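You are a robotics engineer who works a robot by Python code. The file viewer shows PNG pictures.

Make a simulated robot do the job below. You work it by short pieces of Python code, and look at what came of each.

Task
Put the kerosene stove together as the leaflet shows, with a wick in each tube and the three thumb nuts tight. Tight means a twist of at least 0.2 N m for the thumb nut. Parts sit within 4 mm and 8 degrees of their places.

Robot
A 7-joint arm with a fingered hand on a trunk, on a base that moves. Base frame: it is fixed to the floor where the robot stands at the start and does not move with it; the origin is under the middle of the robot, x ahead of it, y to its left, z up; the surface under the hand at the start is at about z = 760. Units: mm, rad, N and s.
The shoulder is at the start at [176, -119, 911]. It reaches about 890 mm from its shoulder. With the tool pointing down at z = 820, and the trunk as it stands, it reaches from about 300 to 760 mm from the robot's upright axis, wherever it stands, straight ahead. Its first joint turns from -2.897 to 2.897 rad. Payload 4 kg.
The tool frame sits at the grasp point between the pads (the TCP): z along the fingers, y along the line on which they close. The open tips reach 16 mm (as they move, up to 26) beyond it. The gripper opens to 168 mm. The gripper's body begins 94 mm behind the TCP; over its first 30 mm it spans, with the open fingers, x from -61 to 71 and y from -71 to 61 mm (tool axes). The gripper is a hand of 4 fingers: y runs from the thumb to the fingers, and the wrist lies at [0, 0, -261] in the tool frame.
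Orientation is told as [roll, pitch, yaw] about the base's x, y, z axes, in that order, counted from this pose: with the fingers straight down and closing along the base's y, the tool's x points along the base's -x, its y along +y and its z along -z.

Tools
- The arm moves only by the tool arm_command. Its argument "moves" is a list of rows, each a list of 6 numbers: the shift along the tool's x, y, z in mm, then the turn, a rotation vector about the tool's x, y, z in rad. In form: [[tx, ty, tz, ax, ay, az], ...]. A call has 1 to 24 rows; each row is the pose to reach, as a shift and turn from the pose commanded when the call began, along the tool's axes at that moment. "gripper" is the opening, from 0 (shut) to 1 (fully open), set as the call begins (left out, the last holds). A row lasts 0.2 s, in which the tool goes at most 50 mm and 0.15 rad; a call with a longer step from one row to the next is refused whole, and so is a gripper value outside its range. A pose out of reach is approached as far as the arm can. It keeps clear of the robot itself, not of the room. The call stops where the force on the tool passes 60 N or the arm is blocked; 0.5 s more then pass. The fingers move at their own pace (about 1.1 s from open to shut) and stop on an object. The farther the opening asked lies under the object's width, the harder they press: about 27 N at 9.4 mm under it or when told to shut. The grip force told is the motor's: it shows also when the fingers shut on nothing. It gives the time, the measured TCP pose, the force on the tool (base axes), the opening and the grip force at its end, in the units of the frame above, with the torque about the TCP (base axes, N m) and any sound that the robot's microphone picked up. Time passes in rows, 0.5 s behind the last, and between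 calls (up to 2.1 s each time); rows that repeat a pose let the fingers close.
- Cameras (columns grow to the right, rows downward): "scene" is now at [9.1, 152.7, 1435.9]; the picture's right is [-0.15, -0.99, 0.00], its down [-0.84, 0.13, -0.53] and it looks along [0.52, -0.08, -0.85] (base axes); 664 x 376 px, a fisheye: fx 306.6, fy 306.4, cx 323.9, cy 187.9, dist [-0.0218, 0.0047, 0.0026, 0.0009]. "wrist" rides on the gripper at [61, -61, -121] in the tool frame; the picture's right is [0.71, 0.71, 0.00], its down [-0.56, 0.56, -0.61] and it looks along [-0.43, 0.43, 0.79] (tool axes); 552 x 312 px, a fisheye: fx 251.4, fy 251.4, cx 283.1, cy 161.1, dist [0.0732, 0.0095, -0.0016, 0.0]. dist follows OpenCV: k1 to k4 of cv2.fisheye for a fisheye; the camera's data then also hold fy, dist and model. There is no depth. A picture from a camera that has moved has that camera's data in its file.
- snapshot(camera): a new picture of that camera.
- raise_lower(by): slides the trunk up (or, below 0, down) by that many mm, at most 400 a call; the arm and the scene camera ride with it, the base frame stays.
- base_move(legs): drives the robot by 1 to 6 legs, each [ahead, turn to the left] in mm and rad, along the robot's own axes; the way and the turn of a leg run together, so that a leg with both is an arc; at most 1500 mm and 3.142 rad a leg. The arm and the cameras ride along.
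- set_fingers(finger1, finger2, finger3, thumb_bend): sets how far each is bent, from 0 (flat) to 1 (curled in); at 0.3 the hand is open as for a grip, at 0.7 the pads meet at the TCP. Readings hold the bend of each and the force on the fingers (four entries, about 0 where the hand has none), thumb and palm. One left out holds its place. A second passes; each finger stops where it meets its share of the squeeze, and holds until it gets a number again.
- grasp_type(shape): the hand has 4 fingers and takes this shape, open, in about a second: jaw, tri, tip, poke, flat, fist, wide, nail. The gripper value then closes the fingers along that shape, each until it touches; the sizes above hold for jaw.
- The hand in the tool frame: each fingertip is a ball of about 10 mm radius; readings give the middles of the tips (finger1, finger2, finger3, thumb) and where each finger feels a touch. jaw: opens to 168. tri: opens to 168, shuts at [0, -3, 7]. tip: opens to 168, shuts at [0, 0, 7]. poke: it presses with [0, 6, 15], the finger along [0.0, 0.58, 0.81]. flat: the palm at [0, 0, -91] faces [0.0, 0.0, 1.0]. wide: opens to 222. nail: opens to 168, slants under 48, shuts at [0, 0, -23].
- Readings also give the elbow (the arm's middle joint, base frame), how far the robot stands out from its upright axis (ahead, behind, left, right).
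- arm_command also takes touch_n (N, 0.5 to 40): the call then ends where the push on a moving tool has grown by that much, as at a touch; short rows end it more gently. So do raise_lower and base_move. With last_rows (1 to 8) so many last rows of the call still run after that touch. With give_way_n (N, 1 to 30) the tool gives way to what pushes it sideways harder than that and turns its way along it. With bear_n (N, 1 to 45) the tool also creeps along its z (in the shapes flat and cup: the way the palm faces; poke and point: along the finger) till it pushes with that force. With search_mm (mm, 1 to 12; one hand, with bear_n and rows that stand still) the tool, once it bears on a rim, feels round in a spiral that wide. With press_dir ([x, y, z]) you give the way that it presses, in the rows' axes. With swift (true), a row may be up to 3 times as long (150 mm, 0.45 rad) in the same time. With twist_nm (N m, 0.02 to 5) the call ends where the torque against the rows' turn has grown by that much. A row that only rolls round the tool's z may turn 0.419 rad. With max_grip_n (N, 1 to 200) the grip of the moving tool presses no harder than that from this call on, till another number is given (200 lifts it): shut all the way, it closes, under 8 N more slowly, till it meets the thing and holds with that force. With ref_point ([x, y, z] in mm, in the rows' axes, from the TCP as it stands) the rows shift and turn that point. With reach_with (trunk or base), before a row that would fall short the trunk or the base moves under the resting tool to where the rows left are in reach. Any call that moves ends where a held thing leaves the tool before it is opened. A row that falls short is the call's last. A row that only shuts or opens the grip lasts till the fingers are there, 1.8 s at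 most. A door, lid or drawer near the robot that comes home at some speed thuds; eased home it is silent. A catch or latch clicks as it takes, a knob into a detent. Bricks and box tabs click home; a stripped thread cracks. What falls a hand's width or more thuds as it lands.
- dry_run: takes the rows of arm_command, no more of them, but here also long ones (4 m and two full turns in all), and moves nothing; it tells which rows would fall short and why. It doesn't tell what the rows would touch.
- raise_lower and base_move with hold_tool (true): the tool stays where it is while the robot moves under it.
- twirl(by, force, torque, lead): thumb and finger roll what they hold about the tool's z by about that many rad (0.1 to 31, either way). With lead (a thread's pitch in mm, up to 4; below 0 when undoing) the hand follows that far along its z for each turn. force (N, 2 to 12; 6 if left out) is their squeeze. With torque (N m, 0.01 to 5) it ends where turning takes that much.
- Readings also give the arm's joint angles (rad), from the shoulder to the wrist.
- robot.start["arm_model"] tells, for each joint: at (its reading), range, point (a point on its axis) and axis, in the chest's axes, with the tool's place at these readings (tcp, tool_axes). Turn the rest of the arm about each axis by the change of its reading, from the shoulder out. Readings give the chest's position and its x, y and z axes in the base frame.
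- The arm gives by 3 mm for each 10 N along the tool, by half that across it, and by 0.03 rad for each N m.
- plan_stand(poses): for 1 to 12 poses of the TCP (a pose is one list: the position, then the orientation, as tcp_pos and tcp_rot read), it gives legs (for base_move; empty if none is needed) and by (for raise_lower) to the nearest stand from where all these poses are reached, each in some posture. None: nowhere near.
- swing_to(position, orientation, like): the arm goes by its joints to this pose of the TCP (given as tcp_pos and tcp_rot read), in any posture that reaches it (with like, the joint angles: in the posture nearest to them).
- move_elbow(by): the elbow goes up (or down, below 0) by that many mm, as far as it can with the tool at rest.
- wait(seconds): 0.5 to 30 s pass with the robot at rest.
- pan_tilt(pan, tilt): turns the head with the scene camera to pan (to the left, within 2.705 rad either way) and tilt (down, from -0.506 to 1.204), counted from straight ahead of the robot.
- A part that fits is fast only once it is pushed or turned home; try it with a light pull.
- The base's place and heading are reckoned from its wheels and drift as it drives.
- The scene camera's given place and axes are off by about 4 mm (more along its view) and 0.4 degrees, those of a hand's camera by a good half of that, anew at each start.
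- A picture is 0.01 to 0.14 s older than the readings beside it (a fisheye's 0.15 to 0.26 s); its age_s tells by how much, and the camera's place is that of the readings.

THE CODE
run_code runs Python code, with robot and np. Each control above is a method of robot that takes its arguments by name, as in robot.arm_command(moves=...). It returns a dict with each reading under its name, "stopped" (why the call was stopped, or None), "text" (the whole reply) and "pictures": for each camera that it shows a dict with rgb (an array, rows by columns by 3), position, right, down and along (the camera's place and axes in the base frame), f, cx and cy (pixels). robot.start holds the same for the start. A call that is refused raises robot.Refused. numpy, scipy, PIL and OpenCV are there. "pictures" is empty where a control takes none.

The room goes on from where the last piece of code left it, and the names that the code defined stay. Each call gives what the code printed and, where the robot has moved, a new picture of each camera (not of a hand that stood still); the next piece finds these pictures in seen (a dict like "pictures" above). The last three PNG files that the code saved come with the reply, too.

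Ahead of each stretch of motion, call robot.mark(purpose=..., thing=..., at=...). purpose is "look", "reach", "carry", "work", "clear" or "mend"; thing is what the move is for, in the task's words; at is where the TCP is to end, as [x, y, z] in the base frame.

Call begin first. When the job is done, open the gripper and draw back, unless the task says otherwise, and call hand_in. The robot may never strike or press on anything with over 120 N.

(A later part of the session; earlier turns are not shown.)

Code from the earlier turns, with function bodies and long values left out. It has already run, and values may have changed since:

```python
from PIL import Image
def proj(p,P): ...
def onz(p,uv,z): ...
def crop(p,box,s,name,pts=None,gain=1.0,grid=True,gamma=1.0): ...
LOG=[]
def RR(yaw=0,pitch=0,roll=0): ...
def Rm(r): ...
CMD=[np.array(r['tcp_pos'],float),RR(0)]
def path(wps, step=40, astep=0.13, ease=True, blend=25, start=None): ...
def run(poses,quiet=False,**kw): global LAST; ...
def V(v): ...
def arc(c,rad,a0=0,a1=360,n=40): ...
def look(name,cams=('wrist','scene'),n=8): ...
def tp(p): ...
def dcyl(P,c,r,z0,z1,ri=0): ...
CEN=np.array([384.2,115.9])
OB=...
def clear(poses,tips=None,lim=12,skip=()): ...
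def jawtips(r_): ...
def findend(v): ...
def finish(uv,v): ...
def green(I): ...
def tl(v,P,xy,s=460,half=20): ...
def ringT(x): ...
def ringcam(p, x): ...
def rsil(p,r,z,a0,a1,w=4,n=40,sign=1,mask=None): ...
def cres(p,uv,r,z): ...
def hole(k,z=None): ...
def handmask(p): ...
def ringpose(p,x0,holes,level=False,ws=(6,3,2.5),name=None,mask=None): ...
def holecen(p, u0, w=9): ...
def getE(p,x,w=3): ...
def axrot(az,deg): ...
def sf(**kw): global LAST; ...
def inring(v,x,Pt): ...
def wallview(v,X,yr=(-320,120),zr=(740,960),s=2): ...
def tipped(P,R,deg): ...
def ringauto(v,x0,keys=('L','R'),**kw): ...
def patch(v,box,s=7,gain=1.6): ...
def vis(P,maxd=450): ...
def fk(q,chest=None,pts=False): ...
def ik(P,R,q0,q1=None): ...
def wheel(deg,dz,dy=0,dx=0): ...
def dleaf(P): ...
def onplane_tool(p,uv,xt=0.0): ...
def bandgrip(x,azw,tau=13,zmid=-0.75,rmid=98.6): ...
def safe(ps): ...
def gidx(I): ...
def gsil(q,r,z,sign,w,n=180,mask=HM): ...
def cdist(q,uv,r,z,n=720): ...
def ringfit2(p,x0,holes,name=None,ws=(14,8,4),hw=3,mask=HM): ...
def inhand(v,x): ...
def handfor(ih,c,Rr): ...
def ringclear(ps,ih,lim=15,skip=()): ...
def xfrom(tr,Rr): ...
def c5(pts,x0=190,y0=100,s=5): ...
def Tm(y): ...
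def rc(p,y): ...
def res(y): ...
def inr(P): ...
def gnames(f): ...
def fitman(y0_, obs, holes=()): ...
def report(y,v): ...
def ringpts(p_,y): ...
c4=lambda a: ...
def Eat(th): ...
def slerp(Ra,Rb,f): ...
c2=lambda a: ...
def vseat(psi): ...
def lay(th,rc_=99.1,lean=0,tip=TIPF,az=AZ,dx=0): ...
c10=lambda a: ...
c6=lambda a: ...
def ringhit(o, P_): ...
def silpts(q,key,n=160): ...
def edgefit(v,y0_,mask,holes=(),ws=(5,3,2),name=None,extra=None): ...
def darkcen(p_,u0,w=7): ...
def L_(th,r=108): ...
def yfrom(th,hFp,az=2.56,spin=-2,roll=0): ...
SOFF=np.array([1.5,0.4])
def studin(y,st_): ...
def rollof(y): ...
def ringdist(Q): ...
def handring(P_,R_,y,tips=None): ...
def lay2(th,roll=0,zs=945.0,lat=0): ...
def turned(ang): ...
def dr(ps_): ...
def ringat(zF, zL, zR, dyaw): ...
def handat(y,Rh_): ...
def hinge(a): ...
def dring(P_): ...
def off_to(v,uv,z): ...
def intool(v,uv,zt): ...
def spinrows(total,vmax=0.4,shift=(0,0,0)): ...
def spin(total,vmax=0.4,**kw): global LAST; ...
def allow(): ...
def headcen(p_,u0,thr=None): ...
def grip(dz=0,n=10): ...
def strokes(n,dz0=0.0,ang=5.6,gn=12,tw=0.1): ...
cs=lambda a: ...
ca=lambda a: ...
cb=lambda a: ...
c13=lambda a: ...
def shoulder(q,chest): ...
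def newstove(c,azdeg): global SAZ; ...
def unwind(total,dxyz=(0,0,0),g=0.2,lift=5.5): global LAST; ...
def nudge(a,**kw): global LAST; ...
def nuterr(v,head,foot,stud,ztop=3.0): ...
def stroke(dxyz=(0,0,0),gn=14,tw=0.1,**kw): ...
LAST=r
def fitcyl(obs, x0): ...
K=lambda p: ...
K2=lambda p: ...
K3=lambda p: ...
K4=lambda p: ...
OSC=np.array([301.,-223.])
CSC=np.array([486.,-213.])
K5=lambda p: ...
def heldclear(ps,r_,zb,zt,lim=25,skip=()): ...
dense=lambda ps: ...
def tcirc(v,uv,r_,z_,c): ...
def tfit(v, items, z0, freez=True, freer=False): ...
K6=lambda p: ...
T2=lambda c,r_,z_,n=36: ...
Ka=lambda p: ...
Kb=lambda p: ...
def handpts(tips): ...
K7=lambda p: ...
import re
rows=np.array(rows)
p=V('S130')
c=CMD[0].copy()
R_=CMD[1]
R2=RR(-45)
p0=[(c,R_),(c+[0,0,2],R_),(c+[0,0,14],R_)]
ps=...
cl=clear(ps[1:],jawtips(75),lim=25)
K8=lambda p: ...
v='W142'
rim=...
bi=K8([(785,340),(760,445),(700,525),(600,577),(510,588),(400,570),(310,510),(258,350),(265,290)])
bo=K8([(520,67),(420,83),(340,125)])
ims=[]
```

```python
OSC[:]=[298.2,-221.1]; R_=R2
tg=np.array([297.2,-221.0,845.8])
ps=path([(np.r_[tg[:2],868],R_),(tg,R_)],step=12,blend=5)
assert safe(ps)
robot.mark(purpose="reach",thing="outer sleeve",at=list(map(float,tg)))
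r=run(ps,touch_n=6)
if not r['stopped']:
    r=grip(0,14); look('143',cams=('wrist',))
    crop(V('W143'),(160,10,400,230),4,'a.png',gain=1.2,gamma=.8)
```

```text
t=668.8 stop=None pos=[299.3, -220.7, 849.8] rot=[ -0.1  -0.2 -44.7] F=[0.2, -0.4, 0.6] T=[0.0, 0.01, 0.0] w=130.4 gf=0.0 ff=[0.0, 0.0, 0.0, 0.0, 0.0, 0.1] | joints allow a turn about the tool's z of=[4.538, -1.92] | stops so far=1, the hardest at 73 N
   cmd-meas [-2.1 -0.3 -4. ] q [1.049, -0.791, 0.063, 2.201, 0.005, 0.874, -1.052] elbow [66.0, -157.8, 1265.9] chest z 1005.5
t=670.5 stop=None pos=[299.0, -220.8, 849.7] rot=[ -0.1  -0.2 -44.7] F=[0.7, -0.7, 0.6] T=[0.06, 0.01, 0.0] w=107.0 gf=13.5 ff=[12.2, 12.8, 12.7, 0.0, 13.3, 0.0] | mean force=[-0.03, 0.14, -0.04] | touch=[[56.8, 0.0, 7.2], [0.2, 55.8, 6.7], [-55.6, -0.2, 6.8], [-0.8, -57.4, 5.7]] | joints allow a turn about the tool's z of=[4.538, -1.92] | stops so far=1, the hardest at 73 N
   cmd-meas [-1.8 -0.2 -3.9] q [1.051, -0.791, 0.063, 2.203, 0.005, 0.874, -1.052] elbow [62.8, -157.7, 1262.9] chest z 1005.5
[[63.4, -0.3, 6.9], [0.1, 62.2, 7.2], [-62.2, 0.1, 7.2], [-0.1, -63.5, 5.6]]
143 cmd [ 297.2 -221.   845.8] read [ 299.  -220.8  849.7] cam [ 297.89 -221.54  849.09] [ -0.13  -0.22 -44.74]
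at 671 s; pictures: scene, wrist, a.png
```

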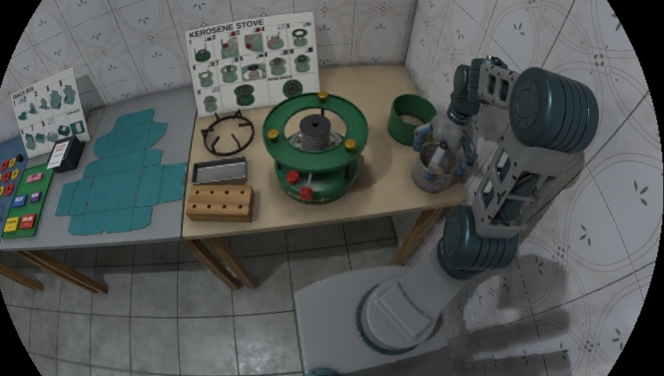

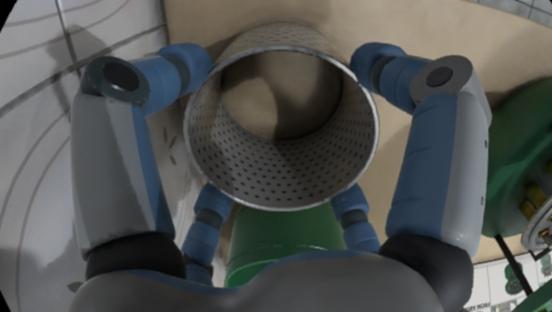

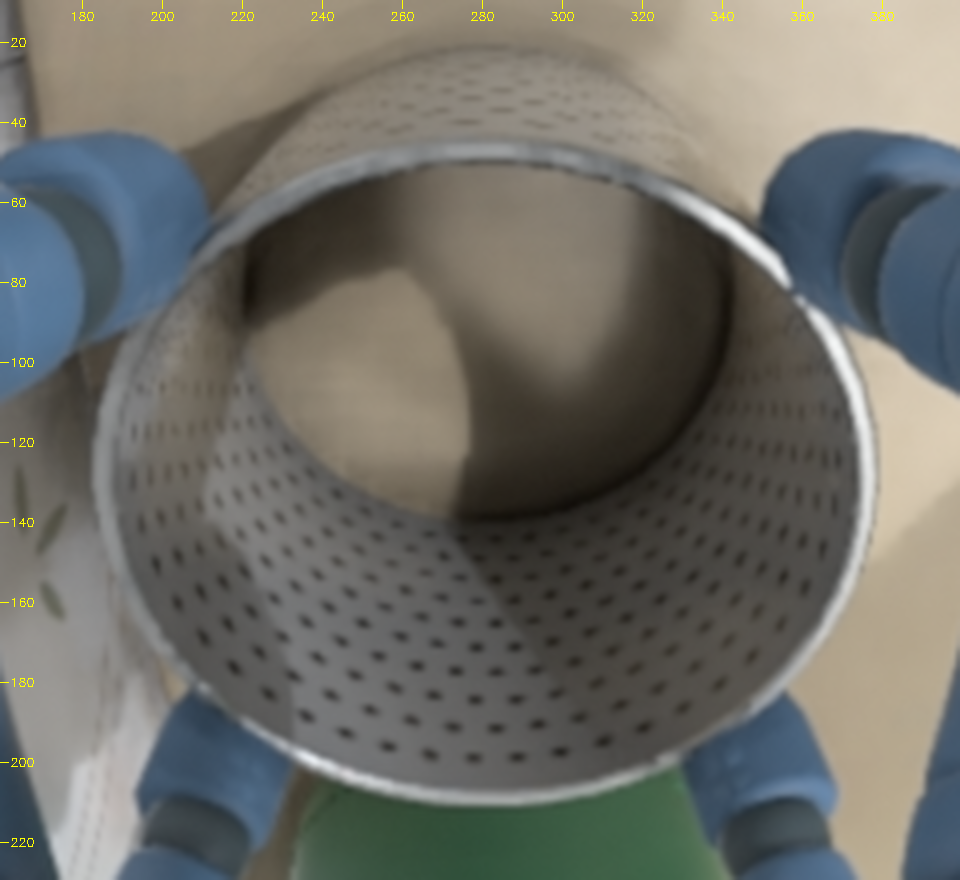

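```python
K9=lambda p:c5(p,160,10,4); v='W143'
rim=K9([(490,150),(600,165),(700,207),(770,260),(835,345),(868,460),(855,560),(815,645),(730,727),(620,780),(500,799),(380,786),(280,745),(190,675),(125,580),(102,480),(120,380),(175,295),(260,215),(370,167)])
for rr in (54.6,55.1,55.6): OT=tfit(v,[(rim,rr,0)],4)
bi=K9([(732,290),(715,380),(660,455),(580,503),(490,520),(390,505),(300,450),(243,310)]); bo=K9([(490,46),(400,60),(320,95),(580,57)])
OBt=tfit(v,[(bi,53.9,0),(bo,56.3,0)],89.2); tfit(v,[(bi,53.9,0),(bo,56.3,0)],89.2,False)
```

```text
[ 2.57 -1.87 -3.16  0.  ] rms 0.41
[ 2.04 -1.35 -2.09  0.  ] rms 0.41
[ 1.52 -0.83 -1.01 -0.  ] rms 0.41
[ 2.04 -2.33 84.92 -0.  ] rms 0.65
[ 1.67 -1.21 89.2   0.01] rms 1.3
at 671 s; pictures: none, as the robot has not moved
```

```python
c=CMD[0].copy(); c[2]=849; R_=CMD[1]; R2=RR(-33.3); OB.pop('outer'); CEN[:]=[363.3,99.8]
p0=[(c+[0,0.3,4],R_),(c+[0,2,14],R_)]
ps=p0+path([(c+[2,12,60],R_),([305,-170,1040],R_),([330,-80,1078],RR(-39)),([360,80,1078],R2),(np.r_[CEN,1055],R2),(np.r_[CEN,985],R2)],step=38,blend=16,start=p0[-1])
print(len(ps),dr(ps)); cl=clear(dense(ps),lim=25); print(cl)
hc=heldclear(dense(ps),56.5,89.5,0,skip=('table',)); print(hc)
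if safe(ps) and all(v[0]>8 for v in list(cl.values())+list(hc.values())):
    robot.mark(purpose="carry",thing="outer sleeve",at=[363.3,99.8,985])
    r=run(ps+[ps[-1]]); look('144')
    crop(V('W144'),(190,0,380,160),5,'a.png',gain=1.1,gamma=.8)
```

```text
18 every row is in reach
{'wall': (22.0, 'f4prox', [297.0, -221.0, 848.0]), 'nutR': (24.7, 'f4dist', [363.0, 100.0, 985.0])}
{'inner': (17.9, [363.0, 98.0, 1035.0]), 'ring': (15.5, [363.0, 100.0, 985.0])}
t=674.8 stop=None pos=[365.0, 98.7, 985.3] rot=[ -0.1  -0.1 -33.3] F=[0.2, 0.1, -1.0] T=[0.0, -0.01, -0.01] w=106.7 gf=13.9 ff=[11.7, 12.8, 12.6, 0.1, 12.9, 0.0] | touch=[[57.6, 0.4, 7.1], [0.2, 56.5, 6.4], [-55.3, 0.3, 6.8], [-0.3, -57.3, 6.1]] | joints allow a turn about the tool's z of=[3.665, -2.618] | stops so far=1, the hardest at 73 N
   cmd-meas [-1.7  1.1 -0.3] q [0.415, -0.948, 0.016, 1.751, 0.007, 1.374, -0.466] elbow [117.2, -46.2, 1265.8] chest z 1005.2
144 cmd [363.3  99.8 985. ] read [365.   98.7 985.3] cam [364.04  98.33 985.52] [ -0.08  -0.1  -33.23]
at 675 s; pictures: scene, wrist, a.png
```

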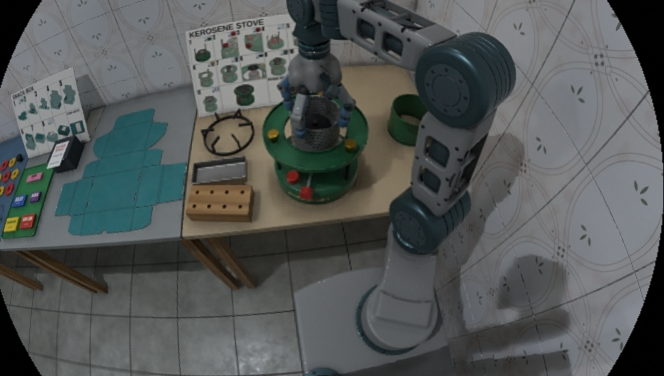

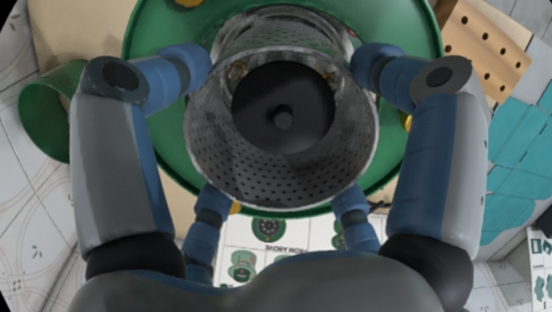

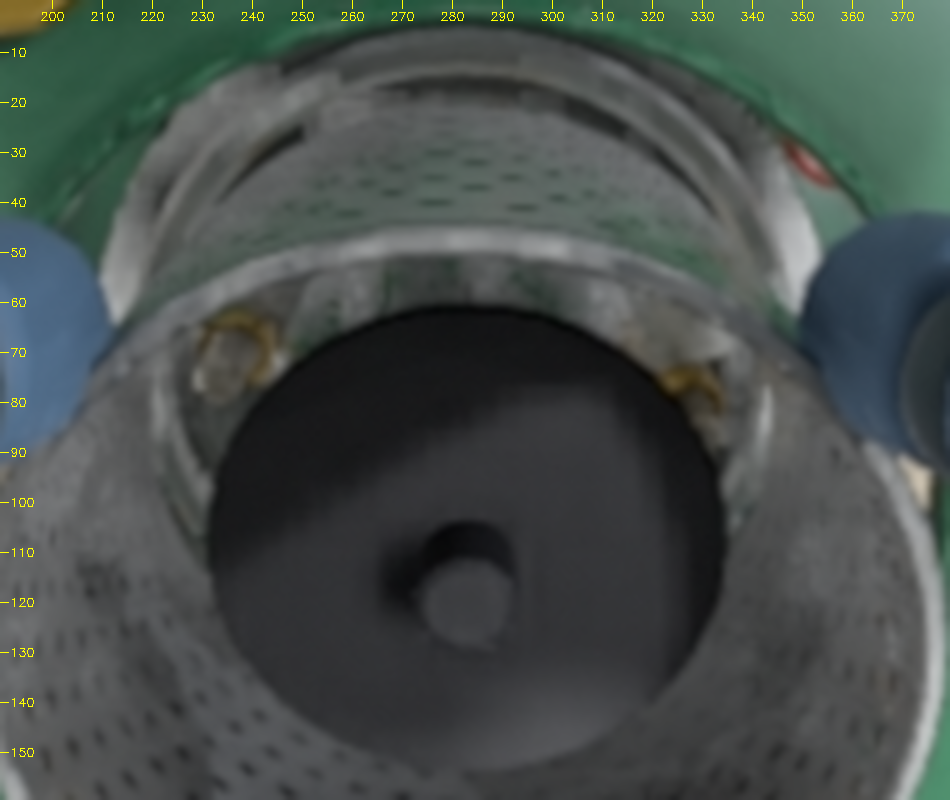

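```python
K10=lambda p:c5(p,190,0,5); v='W144'
a_=tfit(v,[(K10([(470,306),(570,325),(650,378),(712,465),(728,540),(700,640),(630,725),(480,772),(330,735),(240,640),(207,540),(230,440),(300,362),(380,320)]),36.7,0)],40)
rd=[(K10([(470,28),(570,42),(650,85),(370,40),(165,230),(770,260)]),65.5,0),(K10([(470,76),(600,110),(270,138),(690,185),(380,87)]),57.9,0)]
d_=tfit(v,rd,118); d_=tfit(v,rd,985.3-868,False)
sb=[(K10([(470,97),(600,130),(290,143),(235,190)]),56.3,0),(K10([(153,400),(773,410),(175,500),(750,515)]),53.9,0)]
s_=tfit(v,sb,85); s2=tfit(v,sb,86,False)
print('kinematic',Rm(LAST).T@np.r_[CEN-LAST['tcp_pos'][:2],0])
p=V(v); t_,Rr=tp(p)
crop(p,(190,0,380,160),5,'a.png',gain=1.1,gamma=.8,pts=np.vstack([T2(s2,56.3,86,48),T2(d_,57.9,d_[2],48),T2(d_,65.5,d_[2],48)]))
```

```text
[ 3.21 -0.98 38.81 -0.  ] rms 0.44
[  2.46  -1.44 131.49  -0.  ] rms 0.66
[  2.38  -2.35 117.3   -0.  ] rms 1.09
[ 3.71 -2.07 86.78  0.  ] rms 0.36
[ 3.72 -2.16 86.   -0.  ] rms 0.39
kinematic [ 2.02 -0.01 -0.  ]
at 675 s; pictures: a.png
```

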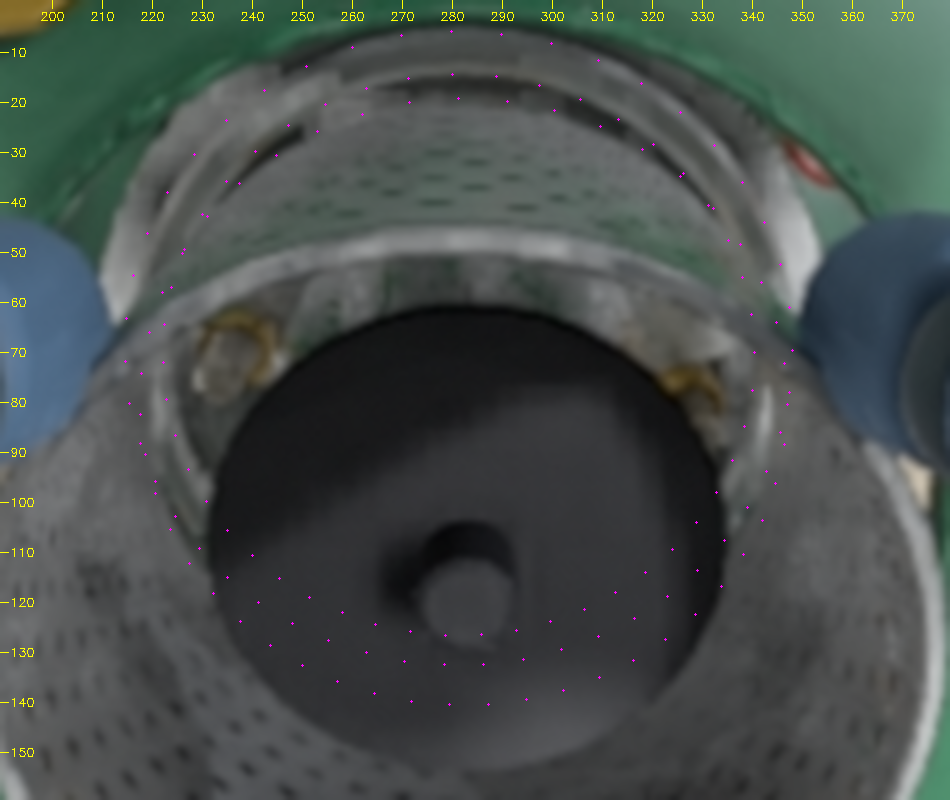

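```python
R_=R2; tg=np.array([363.2,100.1])
ps=path([(np.r_[tg,975],R_),(np.r_[tg,946],R_)],step=5,blend=3)
robot.mark(purpose="carry",thing="outer sleeve",at=[363.2,100.1,950])
r=run(ps,touch_n=3); look('145')
crop(V('W145'),(190,0,380,160),5,'a.png',gain=1.1,gamma=.8)
crop(V('S145'),(270,85,360,165),11,'b.png',gain=1.5,gamma=.8)
```

```text
t=677.7 stop=stopped in row 10: the force on the tool changed by as much as was asked; the commanded pose now lies on the row's line, as far along as the tool got pos=[362.9, 100.2, 948.6] rot=[ -0.1  -0.2 -33.3] F=[0.5, -0.1, -0.1] T=[-0.03, -0.05, -0.01] w=106.7 gf=13.9 ff=[12.5, 12.8, 12.9, 0.1, 13.4, 0.0] | touch=[[56.9, 0.5, 6.6], [0.0, 55.7, 6.8], [-56.3, 0.3, 6.3], [-0.2, -56.5, 6.2]] | joints allow a turn about the tool's z of=[3.665, -2.618] | stops so far=1, the hardest at 73 N | stopped in row 10=the force on the tool changed by as much as was asked; the commanded pose now lies on the row's line, as far along as the tool got
   cmd-meas [0. 0. 0.] q [0.428, -0.97, 0.038, 1.854, 0.01, 1.248, -0.457] elbow [120.5, -43.2, 1267.3] chest z 1005.2
145 cmd [362.9 100.2 948.6] read [362.9 100.2 948.6] cam [363.73 100.26 948.49] [ -0.03  -0.12 -33.19]
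at 678 s; pictures: scene, wrist, a.png, b.png
```

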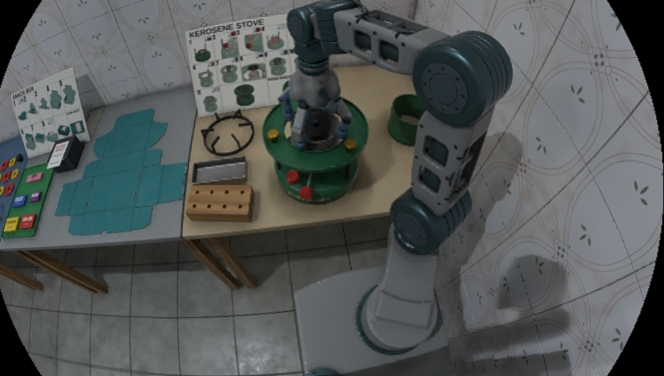

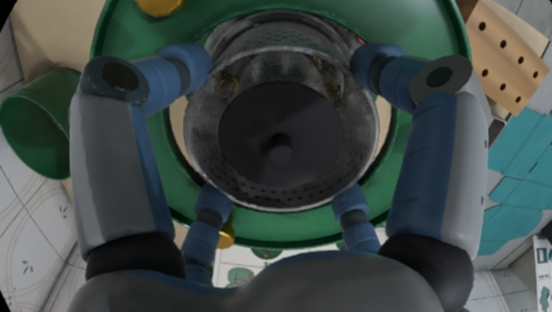

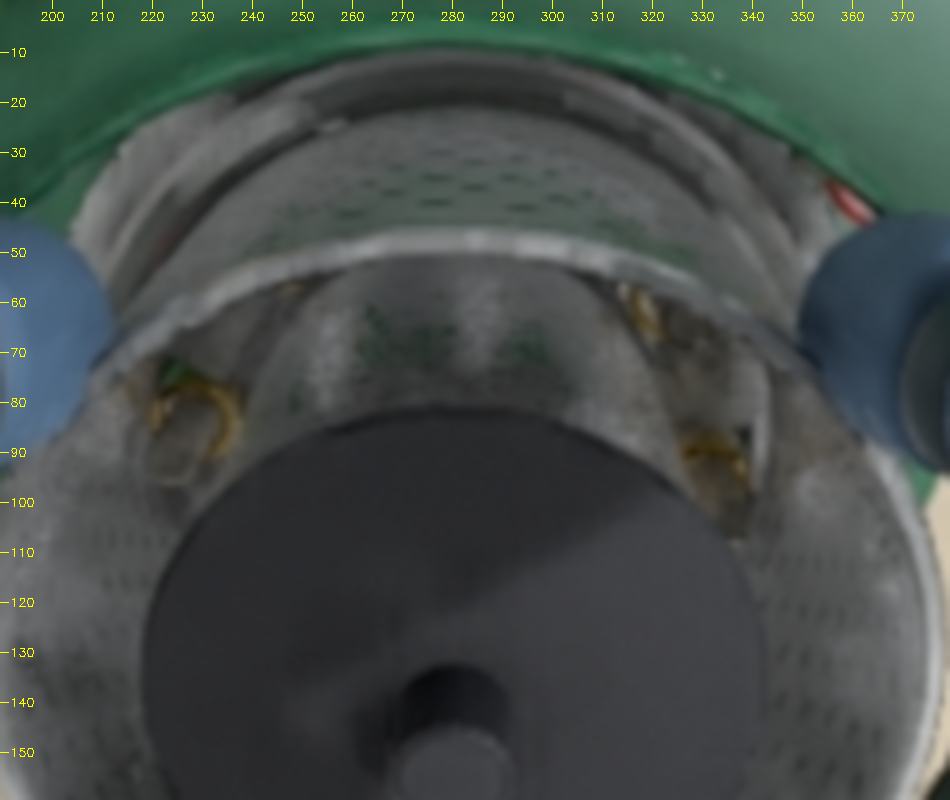

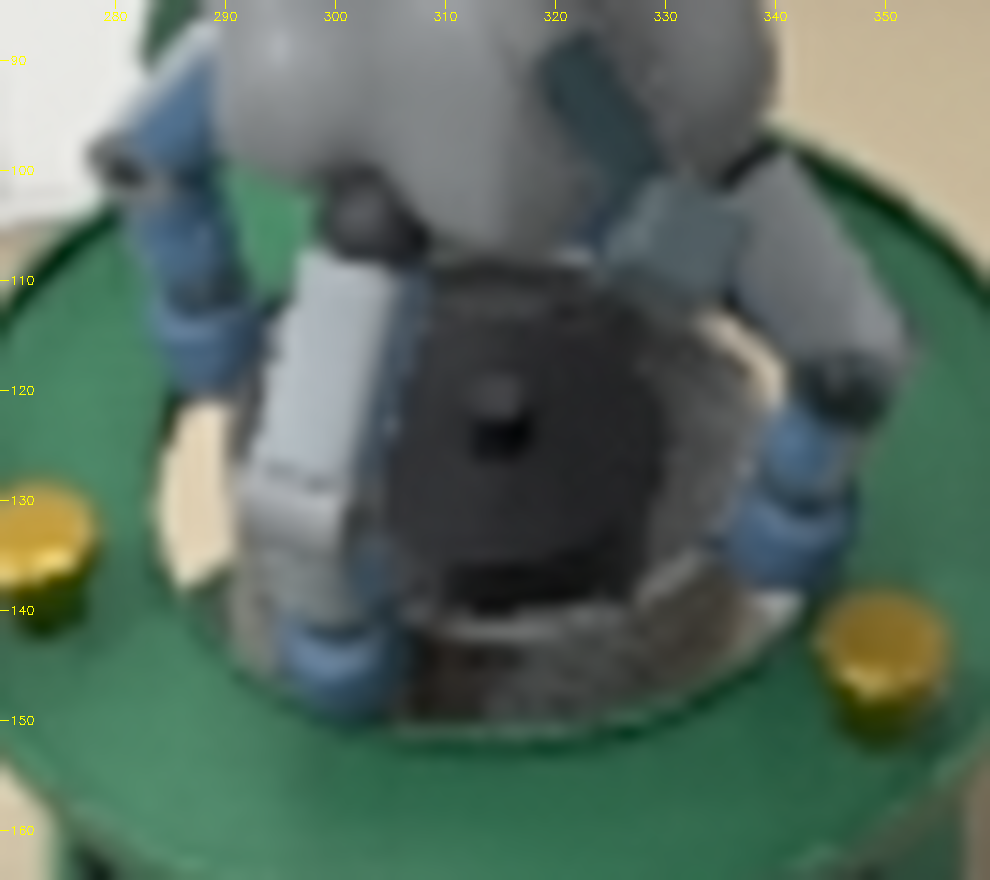

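```python
OB['outer']=lambda P:dcyl(P,CEN,56.5,860,948,54)
c=CMD[0].copy(); R_=CMD[1]; R2=RR(-45)
p0=[(c+[0,0,0.5],R_),(c+[0,0,6],R_),(c+[0,0,22],R_)]
ps=path([(c+[0,0,58],R_),(np.r_[CSC+[-18,50],1005],R2),(np.r_[CSC+[0,3],955],R2),(np.r_[CSC,888],R2)],step=42,blend=22,start=p0[-1])
print(len(ps),dr(p0+ps)); cl=clear(ps[1:],jawtips(87),lim=25); print(cl, clear([(np.r_[CSC,z],R2) for z in (870,860,850)],jawtips(87),lim=25), clear(p0[2:]+ps[:1],jawtips(87),lim=25))
if safe(p0+ps) and all(v[0]>8 for v in cl.values()):
    robot.mark(purpose="clear",thing="outer sleeve",at=list(map(float,p0[-1][0])))
    r=run(p0+ps[:1],gripper=0.69,max_grip_n=200)
    robot.mark(purpose="reach",thing="casing",at=list(map(float,ps[-1][0])))
    r=run(ps[1:]+[ps[-1]],gripper=0.93); look('146'); print(r['fingertips'])
    crop(V('W146'),(165,0,405,210),4,'a.png',gain=1.3,gamma=.8,pts=proj(V('W146'),arc(np.r_[CSC,851],69,0,360,24)))
    crop(V('S146'),(255,85,375,210),8,'b.png',gain=1.5,gamma=0.85)
```

```text
12 every row is in reach
{'wall': (23.0, 'f3dist', [486.0, -213.0, 888.0]), 'casing': (24.6, 'f1dist', [486.0, -213.0, 888.0])} {'casing': (7.5, 'f1dist', [486.0, -213.0, 850.0]), 'wall': (23.0, 'f3dist', [486.0, -213.0, 850.0])} {'postF': (15.9, 'f3dist', [363.0, 100.0, 971.0]), 'postR': (14.7, 'f4dist', [363.0, 100.0, 971.0]), 'ring': (17.3, 'f1dist', [363.0, 100.0, 971.0]), 'nutF': (6.5, 'f3dist', [363.0, 100.0, 971.0]), 'nutR': (5.2, 'f4dist', [363.0, 100.0, 971.0])}
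t=679.5 stop=None pos=[362.3, 97.9, 991.8] rot=[ -0.1  -0.1 -33.3] F=[-0.3, -0.2, -0.1] T=[0.0, 0.0, 0.01] w=115.9 gf=0.2 ff=[0.0, 0.0, 0.1, 0.1, 0.0, 0.1] | joints allow a turn about the tool's z of=[3.665, -2.618] | stops so far=1, the hardest at 73 N
   cmd-meas [ 0.84  1.69 -0.32] q [0.407, -0.935, 0.002, 1.749, 0.007, 1.391, -0.468] elbow [114.4, -47.7, 1268.8] chest z 1005.2
t=682.2 stop=None pos=[486.5, -215.6, 884.9] rot=[ -0.2  -0.1 -44.9] F=[-1.1, 0.1, 0.2] T=[0.0, 0.01, 0.01] w=155.9 gf=0.0 ff=[0.0, 0.0, 0.0, 0.0, 0.1, 0.1] | joints allow a turn about the tool's z of=[4.189, -2.094] | stops so far=1, the hardest at 73 N
   cmd-meas [-0.5  2.6  3.1] q [0.728, -0.492, 0.534, 1.393, 0.012, 1.216, -1.031] elbow [214.7, -146.9, 1211.9] chest z 1005.2
146 cmd [ 486. -213.  888.] read [ 486.5 -215.6  884.9] cam [ 486.69 -214.72  885.3 ] [ -0.32  -0.13 -44.96]
[[87.8, 0.2, 6.8], [0.0, 88.4, 6.9], [-87.2, 0.1, 6.9], [-0.4, -87.2, 6.2]]
at 682 s; pictures: scene, wrist, a.png, b.png
```

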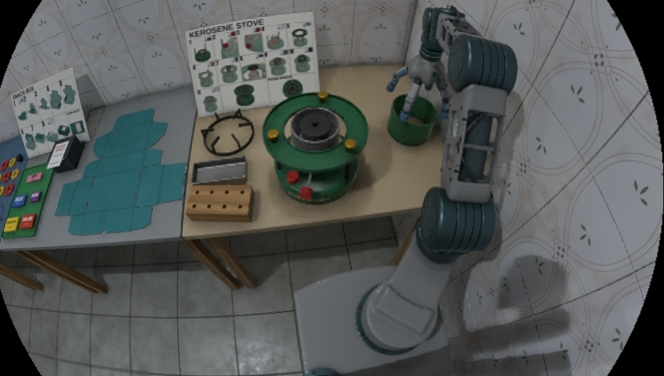

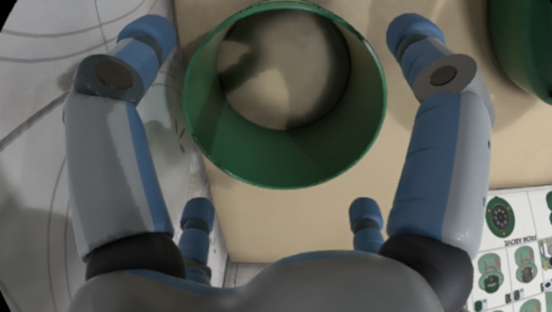

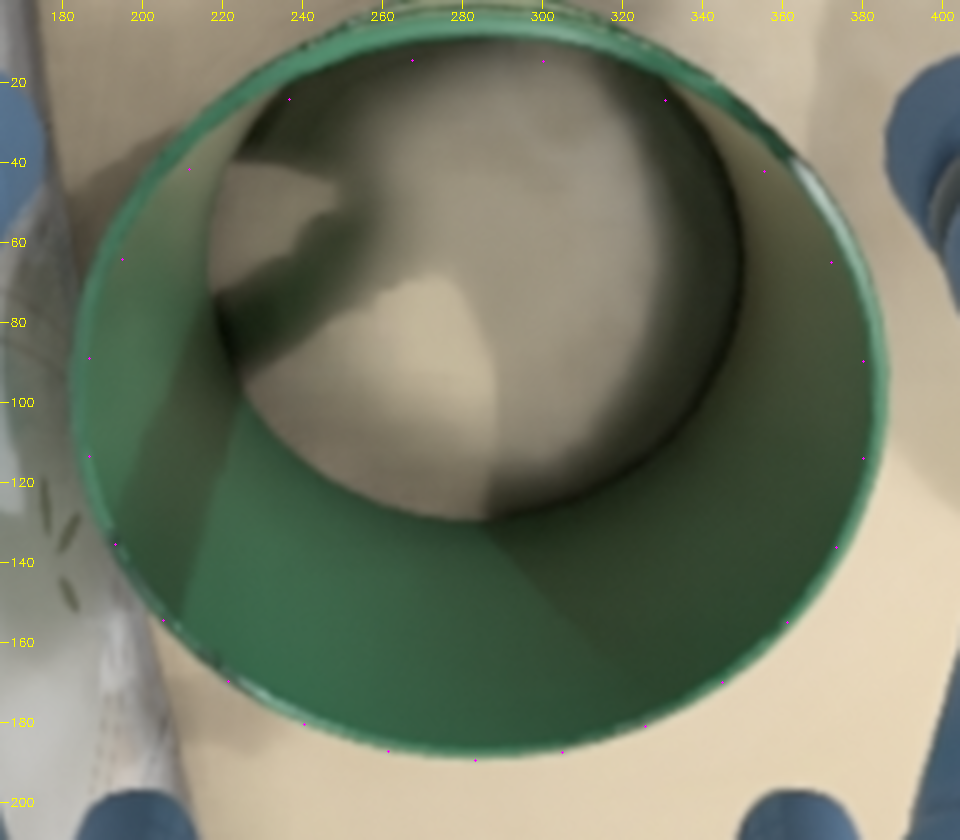

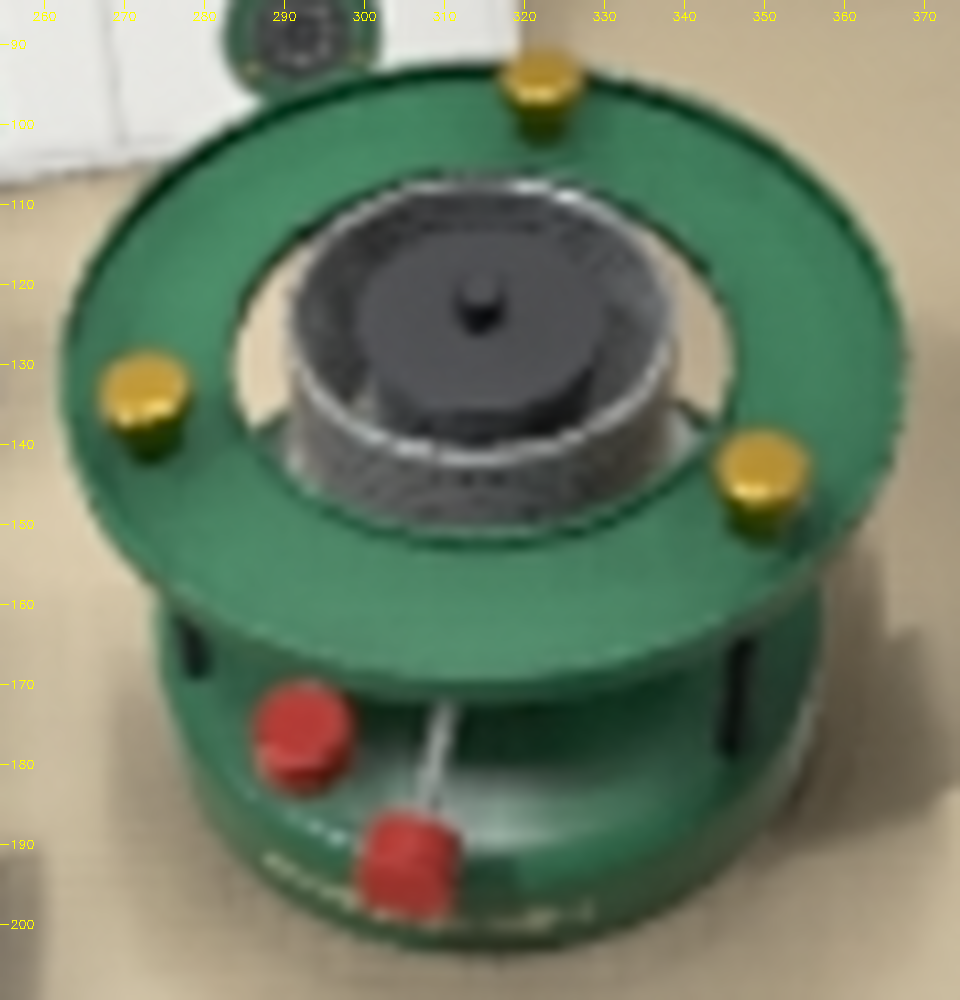

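```python
K11=lambda p:c5(p,165,0,4); v='W146'
rim=K11([(490,27),(600,43),(700,88),(790,160),(860,265),(882,385),(862,510),(800,610),(700,695),(600,737),(480,753),(360,737),(250,690),(160,610),(98,510),(78,400),(95,270),(165,160),(270,78),(380,38)])
bi=K11([(743,255),(725,360),(665,450),(570,505),(470,520),(370,503),(280,440),(220,330),(208,240)])
b_=tfit(v,[(bi,67,0)],884.9-760.5-3.5,False,True)
for rr in (67,68,69):
    a_=tfit(v,[(rim,rr,0)],40); print('  top z',884.9-a_[2], 'xy',(Rm(LAST)@np.r_[a_[:2]-[1.5,-1],0])[:2]+LAST['tcp_pos'][:2])
crop(V('W142'),(220,155,360,290),6,'a.png',gain=1.5,gamma=.8)
```

```text
[  5.5   -1.94 120.9   -0.7 ] rms 0.38
[ 7.07 -3.42 26.79  0.  ] rms 0.5
  top z 858.1109207849772 xy [ 480.85 -213.38]
[ 6.28 -2.6  28.99  0.  ] rms 0.5
  top z 855.9123383161832 xy [ 481.98 -213.35]
[ 5.5  -1.77 31.19  0.  ] rms 0.5
  top z 853.71375595743 xy [ 483.12 -213.33]
at 682 s; pictures: a.png
```

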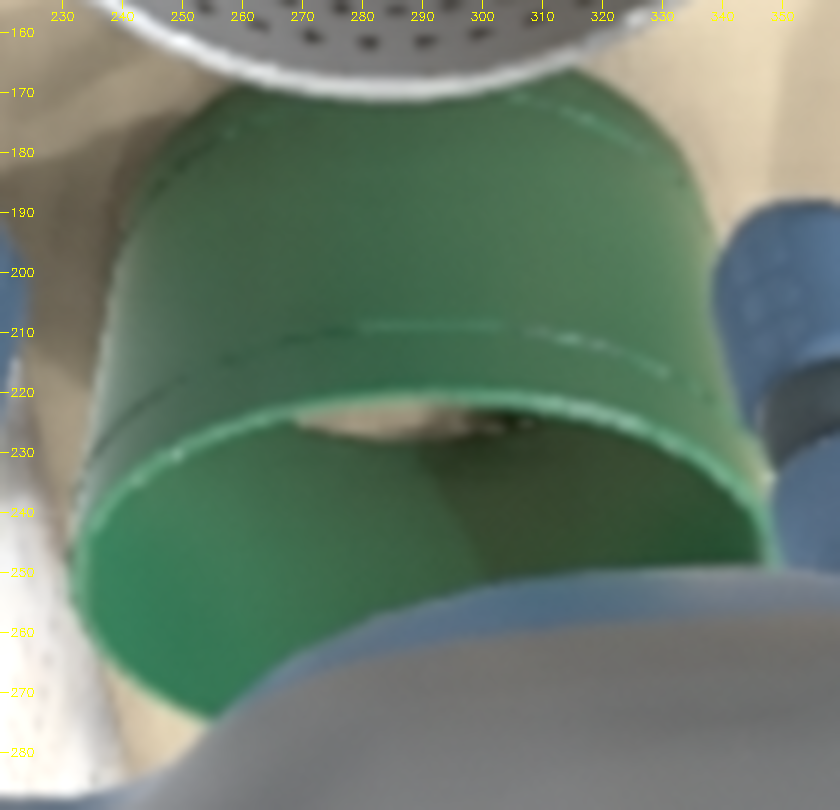

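```python
CSC[:]=[481.6,-213.4]; R_=R2
tg=np.array([481.3,-212.0,854.5])
ps=path([(np.r_[tg[:2],877],R_),(tg,R_)],step=12,blend=4)
assert safe(ps)
robot.mark(purpose="reach",thing="casing",at=list(map(float,tg)))
r=run(ps,touch_n=6)
if not r['stopped']:
    r=grip(0,14); look('147',cams=('wrist',))
    crop(V('W147'),(150,0,410,240),4,'a.png',gain=1.3,gamma=.8)
```

```text
t=684.2 stop=None pos=[481.1, -213.2, 851.3] rot=[ -0.2  -0.1 -44.9] F=[-0.2, -0.4, 0.0] T=[-0.03, -0.01, -0.02] w=155.9 gf=0.0 ff=[0.0, 0.0, 0.1, 0.0, 0.0, 0.1] | joints allow a turn about the tool's z of=[4.189, -2.094] | stops so far=1, the hardest at 73 N
   cmd-meas [0.2 1.2 3.2] q [0.74, -0.511, 0.559, 1.473, 0.009, 1.112, -1.025] elbow [217.2, -152.3, 1209.5] chest z 1005.2
t=685.8 stop=None pos=[481.2, -213.4, 851.4] rot=[ -0.1  -0.1 -44.9] F=[-0.8, 0.3, 0.1] T=[0.01, -0.05, -0.04] w=133.6 gf=14.1 ff=[11.2, 11.7, 11.1, 0.0, 13.4, 0.0] | mean force=[-0.05, -0.28, 0.02] | touch=[[70.8, 1.2, 4.3], [1.0, 71.7, 5.2], [-69.3, 0.7, 5.7], [0.6, -67.7, 6.9]] | joints allow a turn about the tool's z of=[4.189, -2.094] | stops so far=1, the hardest at 73 N
   cmd-meas [0.1 1.4 3.1] q [0.74, -0.511, 0.557, 1.475, 0.009, 1.11, -1.023] elbow [217.0, -149.7, 1208.1] chest z 1005.2
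[[77.7, -0.3, 7.1], [0.1, 78.4, 7.0], [-75.4, 0.0, 7.0], [-0.3, -75.0, 6.8]]
147 cmd [ 481.3 -212.   854.5] read [ 481.2 -213.4  851.4] cam [ 481.89 -212.63  852.67] [ -0.17  -0.04 -44.87]
at 686 s; pictures: scene, wrist, a.png
```

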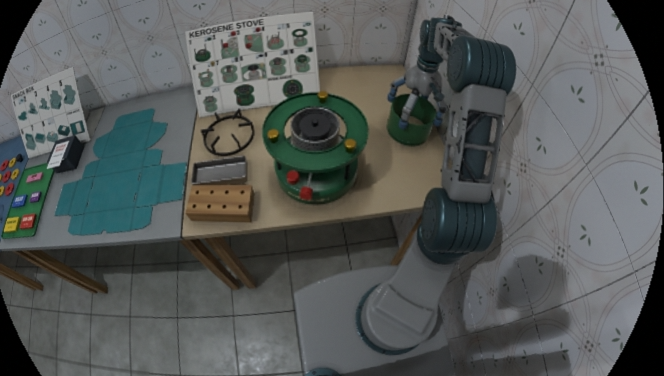

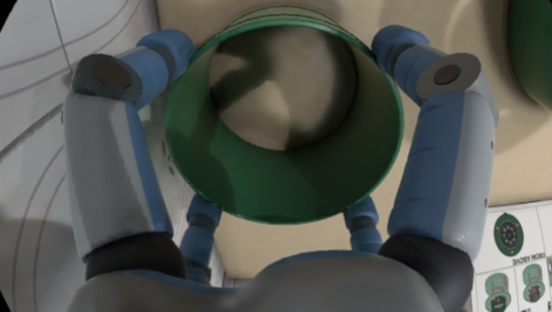

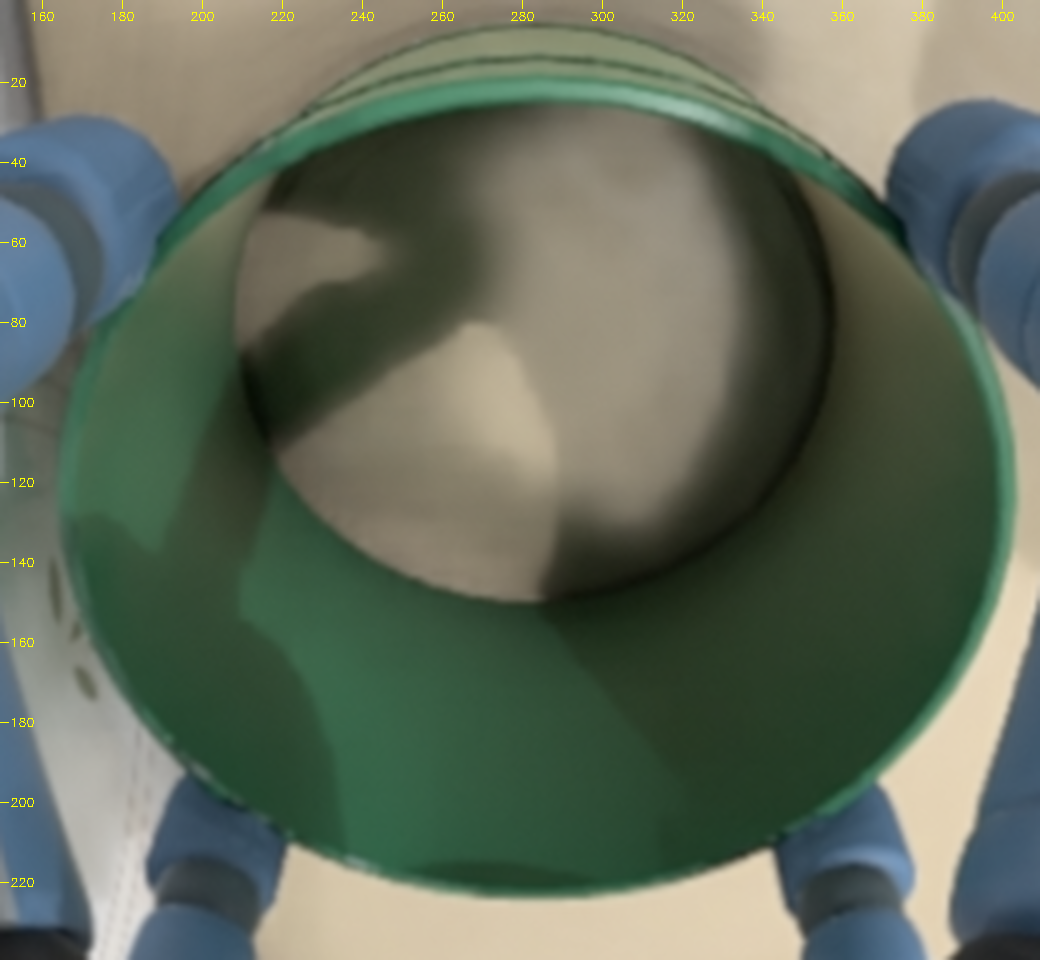

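```python
c=CMD[0].copy(); R_=CMD[1]; R2=RR(-33.3); OB.pop('casing'); off=np.array([1.15,1.7,0]); tg=CEN-(R2@off)[:2]; print(tg)
p0=[(c+[0,0.3,4],R_),(c+[0,2,14],R_)]
ps=p0+path([(c+[-2,12,60],R_),([470,-165,1045],R_),([430,-80,1082],RR(-39)),([370,80,1082],R2),(np.r_[tg,1068],R2),(np.r_[tg,1036],R2)],step=38,blend=14,start=p0[-1])
print(len(ps),dr(ps)); cl=clear(dense(ps),lim=25); print(cl)
hc=heldclear(dense(ps),70,91,0,skip=('table',)); print(hc)
if safe(ps) and all(v[0]>7 for v in list(cl.values())+list(hc.values())):
    robot.mark(purpose="carry",thing="casing",at=[float(tg[0]),float(tg[1]),1036])
    r=run(ps+[ps[-1]]); look('148')
    crop(V('W148'),(170,0,400,170),4,'a.png',gain=1.3,gamma=.8)
    crop(V('S148'),(265,65,365,165),10,'b.png',gain=1.6,gamma=.8)
```

```text
[363.33  97.75]
17 every row is in reach
{}
{'nutF': (19.4, [363.0, 98.0, 1046.0]), 'nutR': (17.2, [363.0, 98.0, 1046.0]), 'outer': (11.5, [363.0, 98.0, 1036.0]), 'ring': (7.7, [363.0, 98.0, 1036.0]), 'nutL': (21.4, [363.0, 98.0, 1036.0]), 'postR': (24.8, [363.0, 98.0, 1036.0])}
t=689.9 stop=None pos=[364.7, 96.3, 1035.6] rot=[ -0.2   0.1 -33.1] F=[0.8, 0.7, -1.3] T=[-0.05, 0.01, -0.01] w=132.7 gf=13.8 ff=[13.5, 13.7, 10.4, 0.0, 11.6, 0.0] | touch=[[71.6, 1.3, 4.9], [1.4, 72.7, 6.1], [-66.8, 1.0, 6.1], [0.6, -67.6, 6.2]] | joints allow a turn about the tool's z of=[3.84, -3.665] | stops so far=1, the hardest at 73 N
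   cmd-meas [-1.37  1.45  0.4 ] q [0.216, -0.663, -0.073, 1.676, 0.0, 1.545, -0.543] elbow [107.9, -26.8, 1267.5] chest z 1005.3
148 cmd [ 363.33   97.75 1036.  ] read [ 364.7   96.3 1035.6] cam [ 364.48   95.98 1035.89] [ -0.19   0.19 -33.16]
at 690 s; pictures: scene, wrist, a.png, b.png
```

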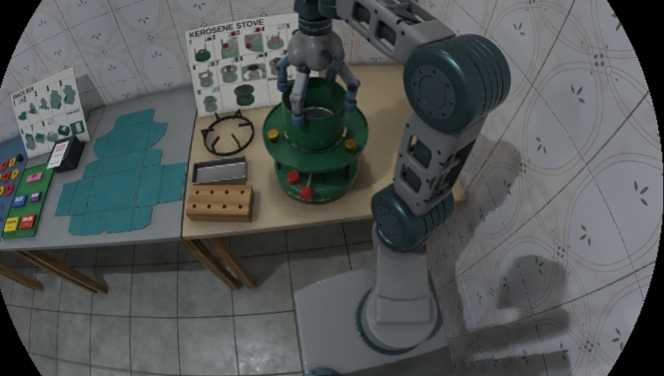

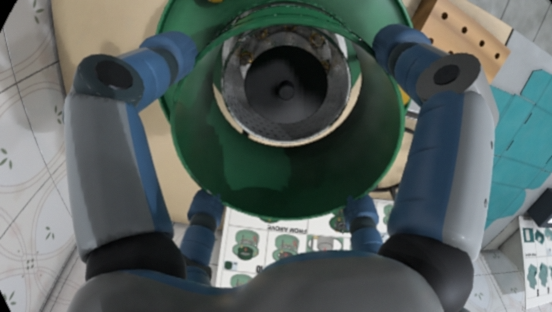

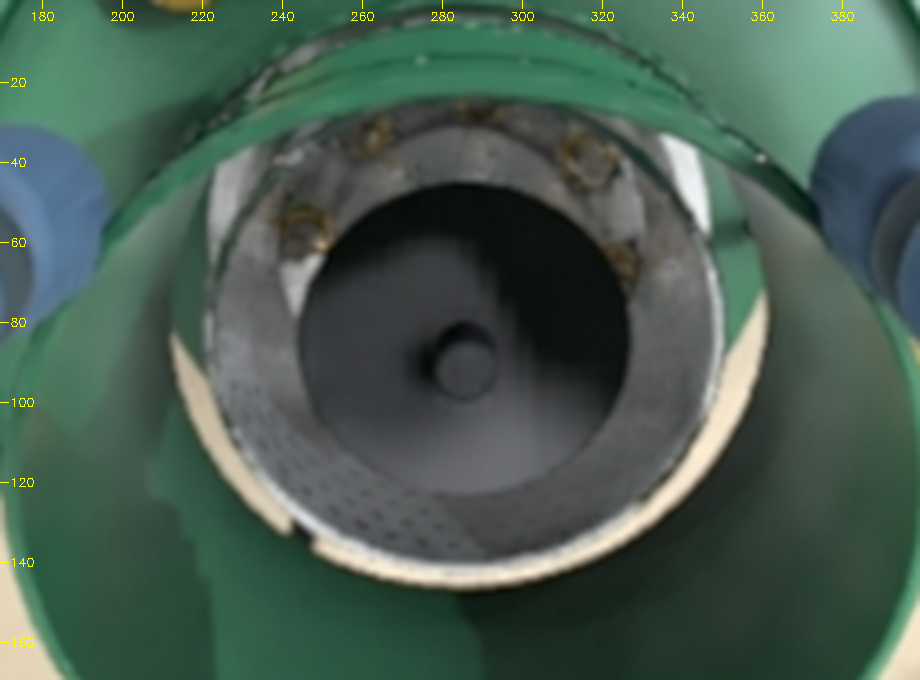

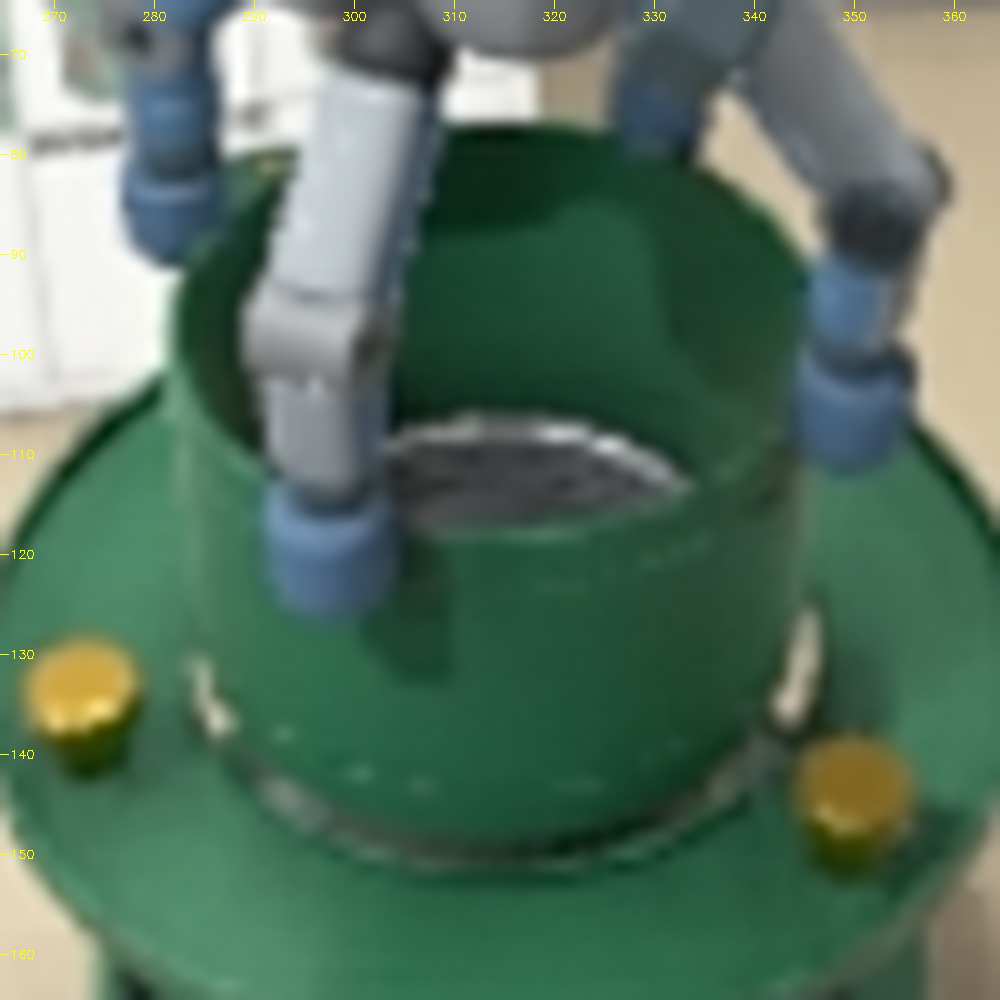

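```python
K12=lambda p:c5(p,170,0,4); v='W148'
cb=tfit(v,[(K12([(767,310),(750,400),(700,485),(620,552),(540,582),(460,590),(380,578),(310,548),(240,485),(190,405),(172,335)]),66.8,0),(K12([(480,22),(580,38),(380,38)]),69.5,0)],88)
so=tfit(v,[(K12([(718,340),(700,425),(640,505),(560,555),(460,571),(370,555),(290,510),(232,430),(208,340),(225,245),(710,260)]),55.1,0)],88)
sp=tfit(v,[(K12([(470,183),(560,210),(620,280),(630,345),(600,430),(530,482),(460,494),(380,472),(315,405),(299,340),(325,255),(390,200)]),36.7,0)],90)
lp=tfit(v,[(K12([(480,5),(600,30),(680,85),(330,40),(250,90)]),72,0)],99,False)
K13=lambda p:c5(p,150,0,4)
print('on the table:')
tb=tfit('W147',[(K13([(833,310),(815,420),(750,515),(650,578),(530,602),(420,585),(320,520),(255,410),(234,310)]),66.8,0)],88)
tt=tfit('W147',[(K13([(540,90),(660,103),(780,150),(890,235),(975,350),(1008,480),(985,610),(920,730),(700,872),(540,894),(400,878),(170,745),(95,630),(66,500),(85,380),(200,205),(320,135),(430,98)]),68.2,0)],0)
crop(V(v),(150,0,420,240),4,'a.png',gain=1.3,gamma=.8)
```

```text
[ 5.03  2.93 93.38  0.  ] rms 0.37
[ 5.02  0.66 82.45  0.  ] rms 0.27
[ 4.58  1.53 89.59  0.  ] rms 0.13
[ 5.09  2.45 99.   -0.  ] rms 0.39
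on the table:
[ 1.59  0.94 89.64 -0.  ] rms 0.52
[ 2.12  0.49 -3.45  0.  ] rms 0.55
at 690 s; pictures: a.png
```

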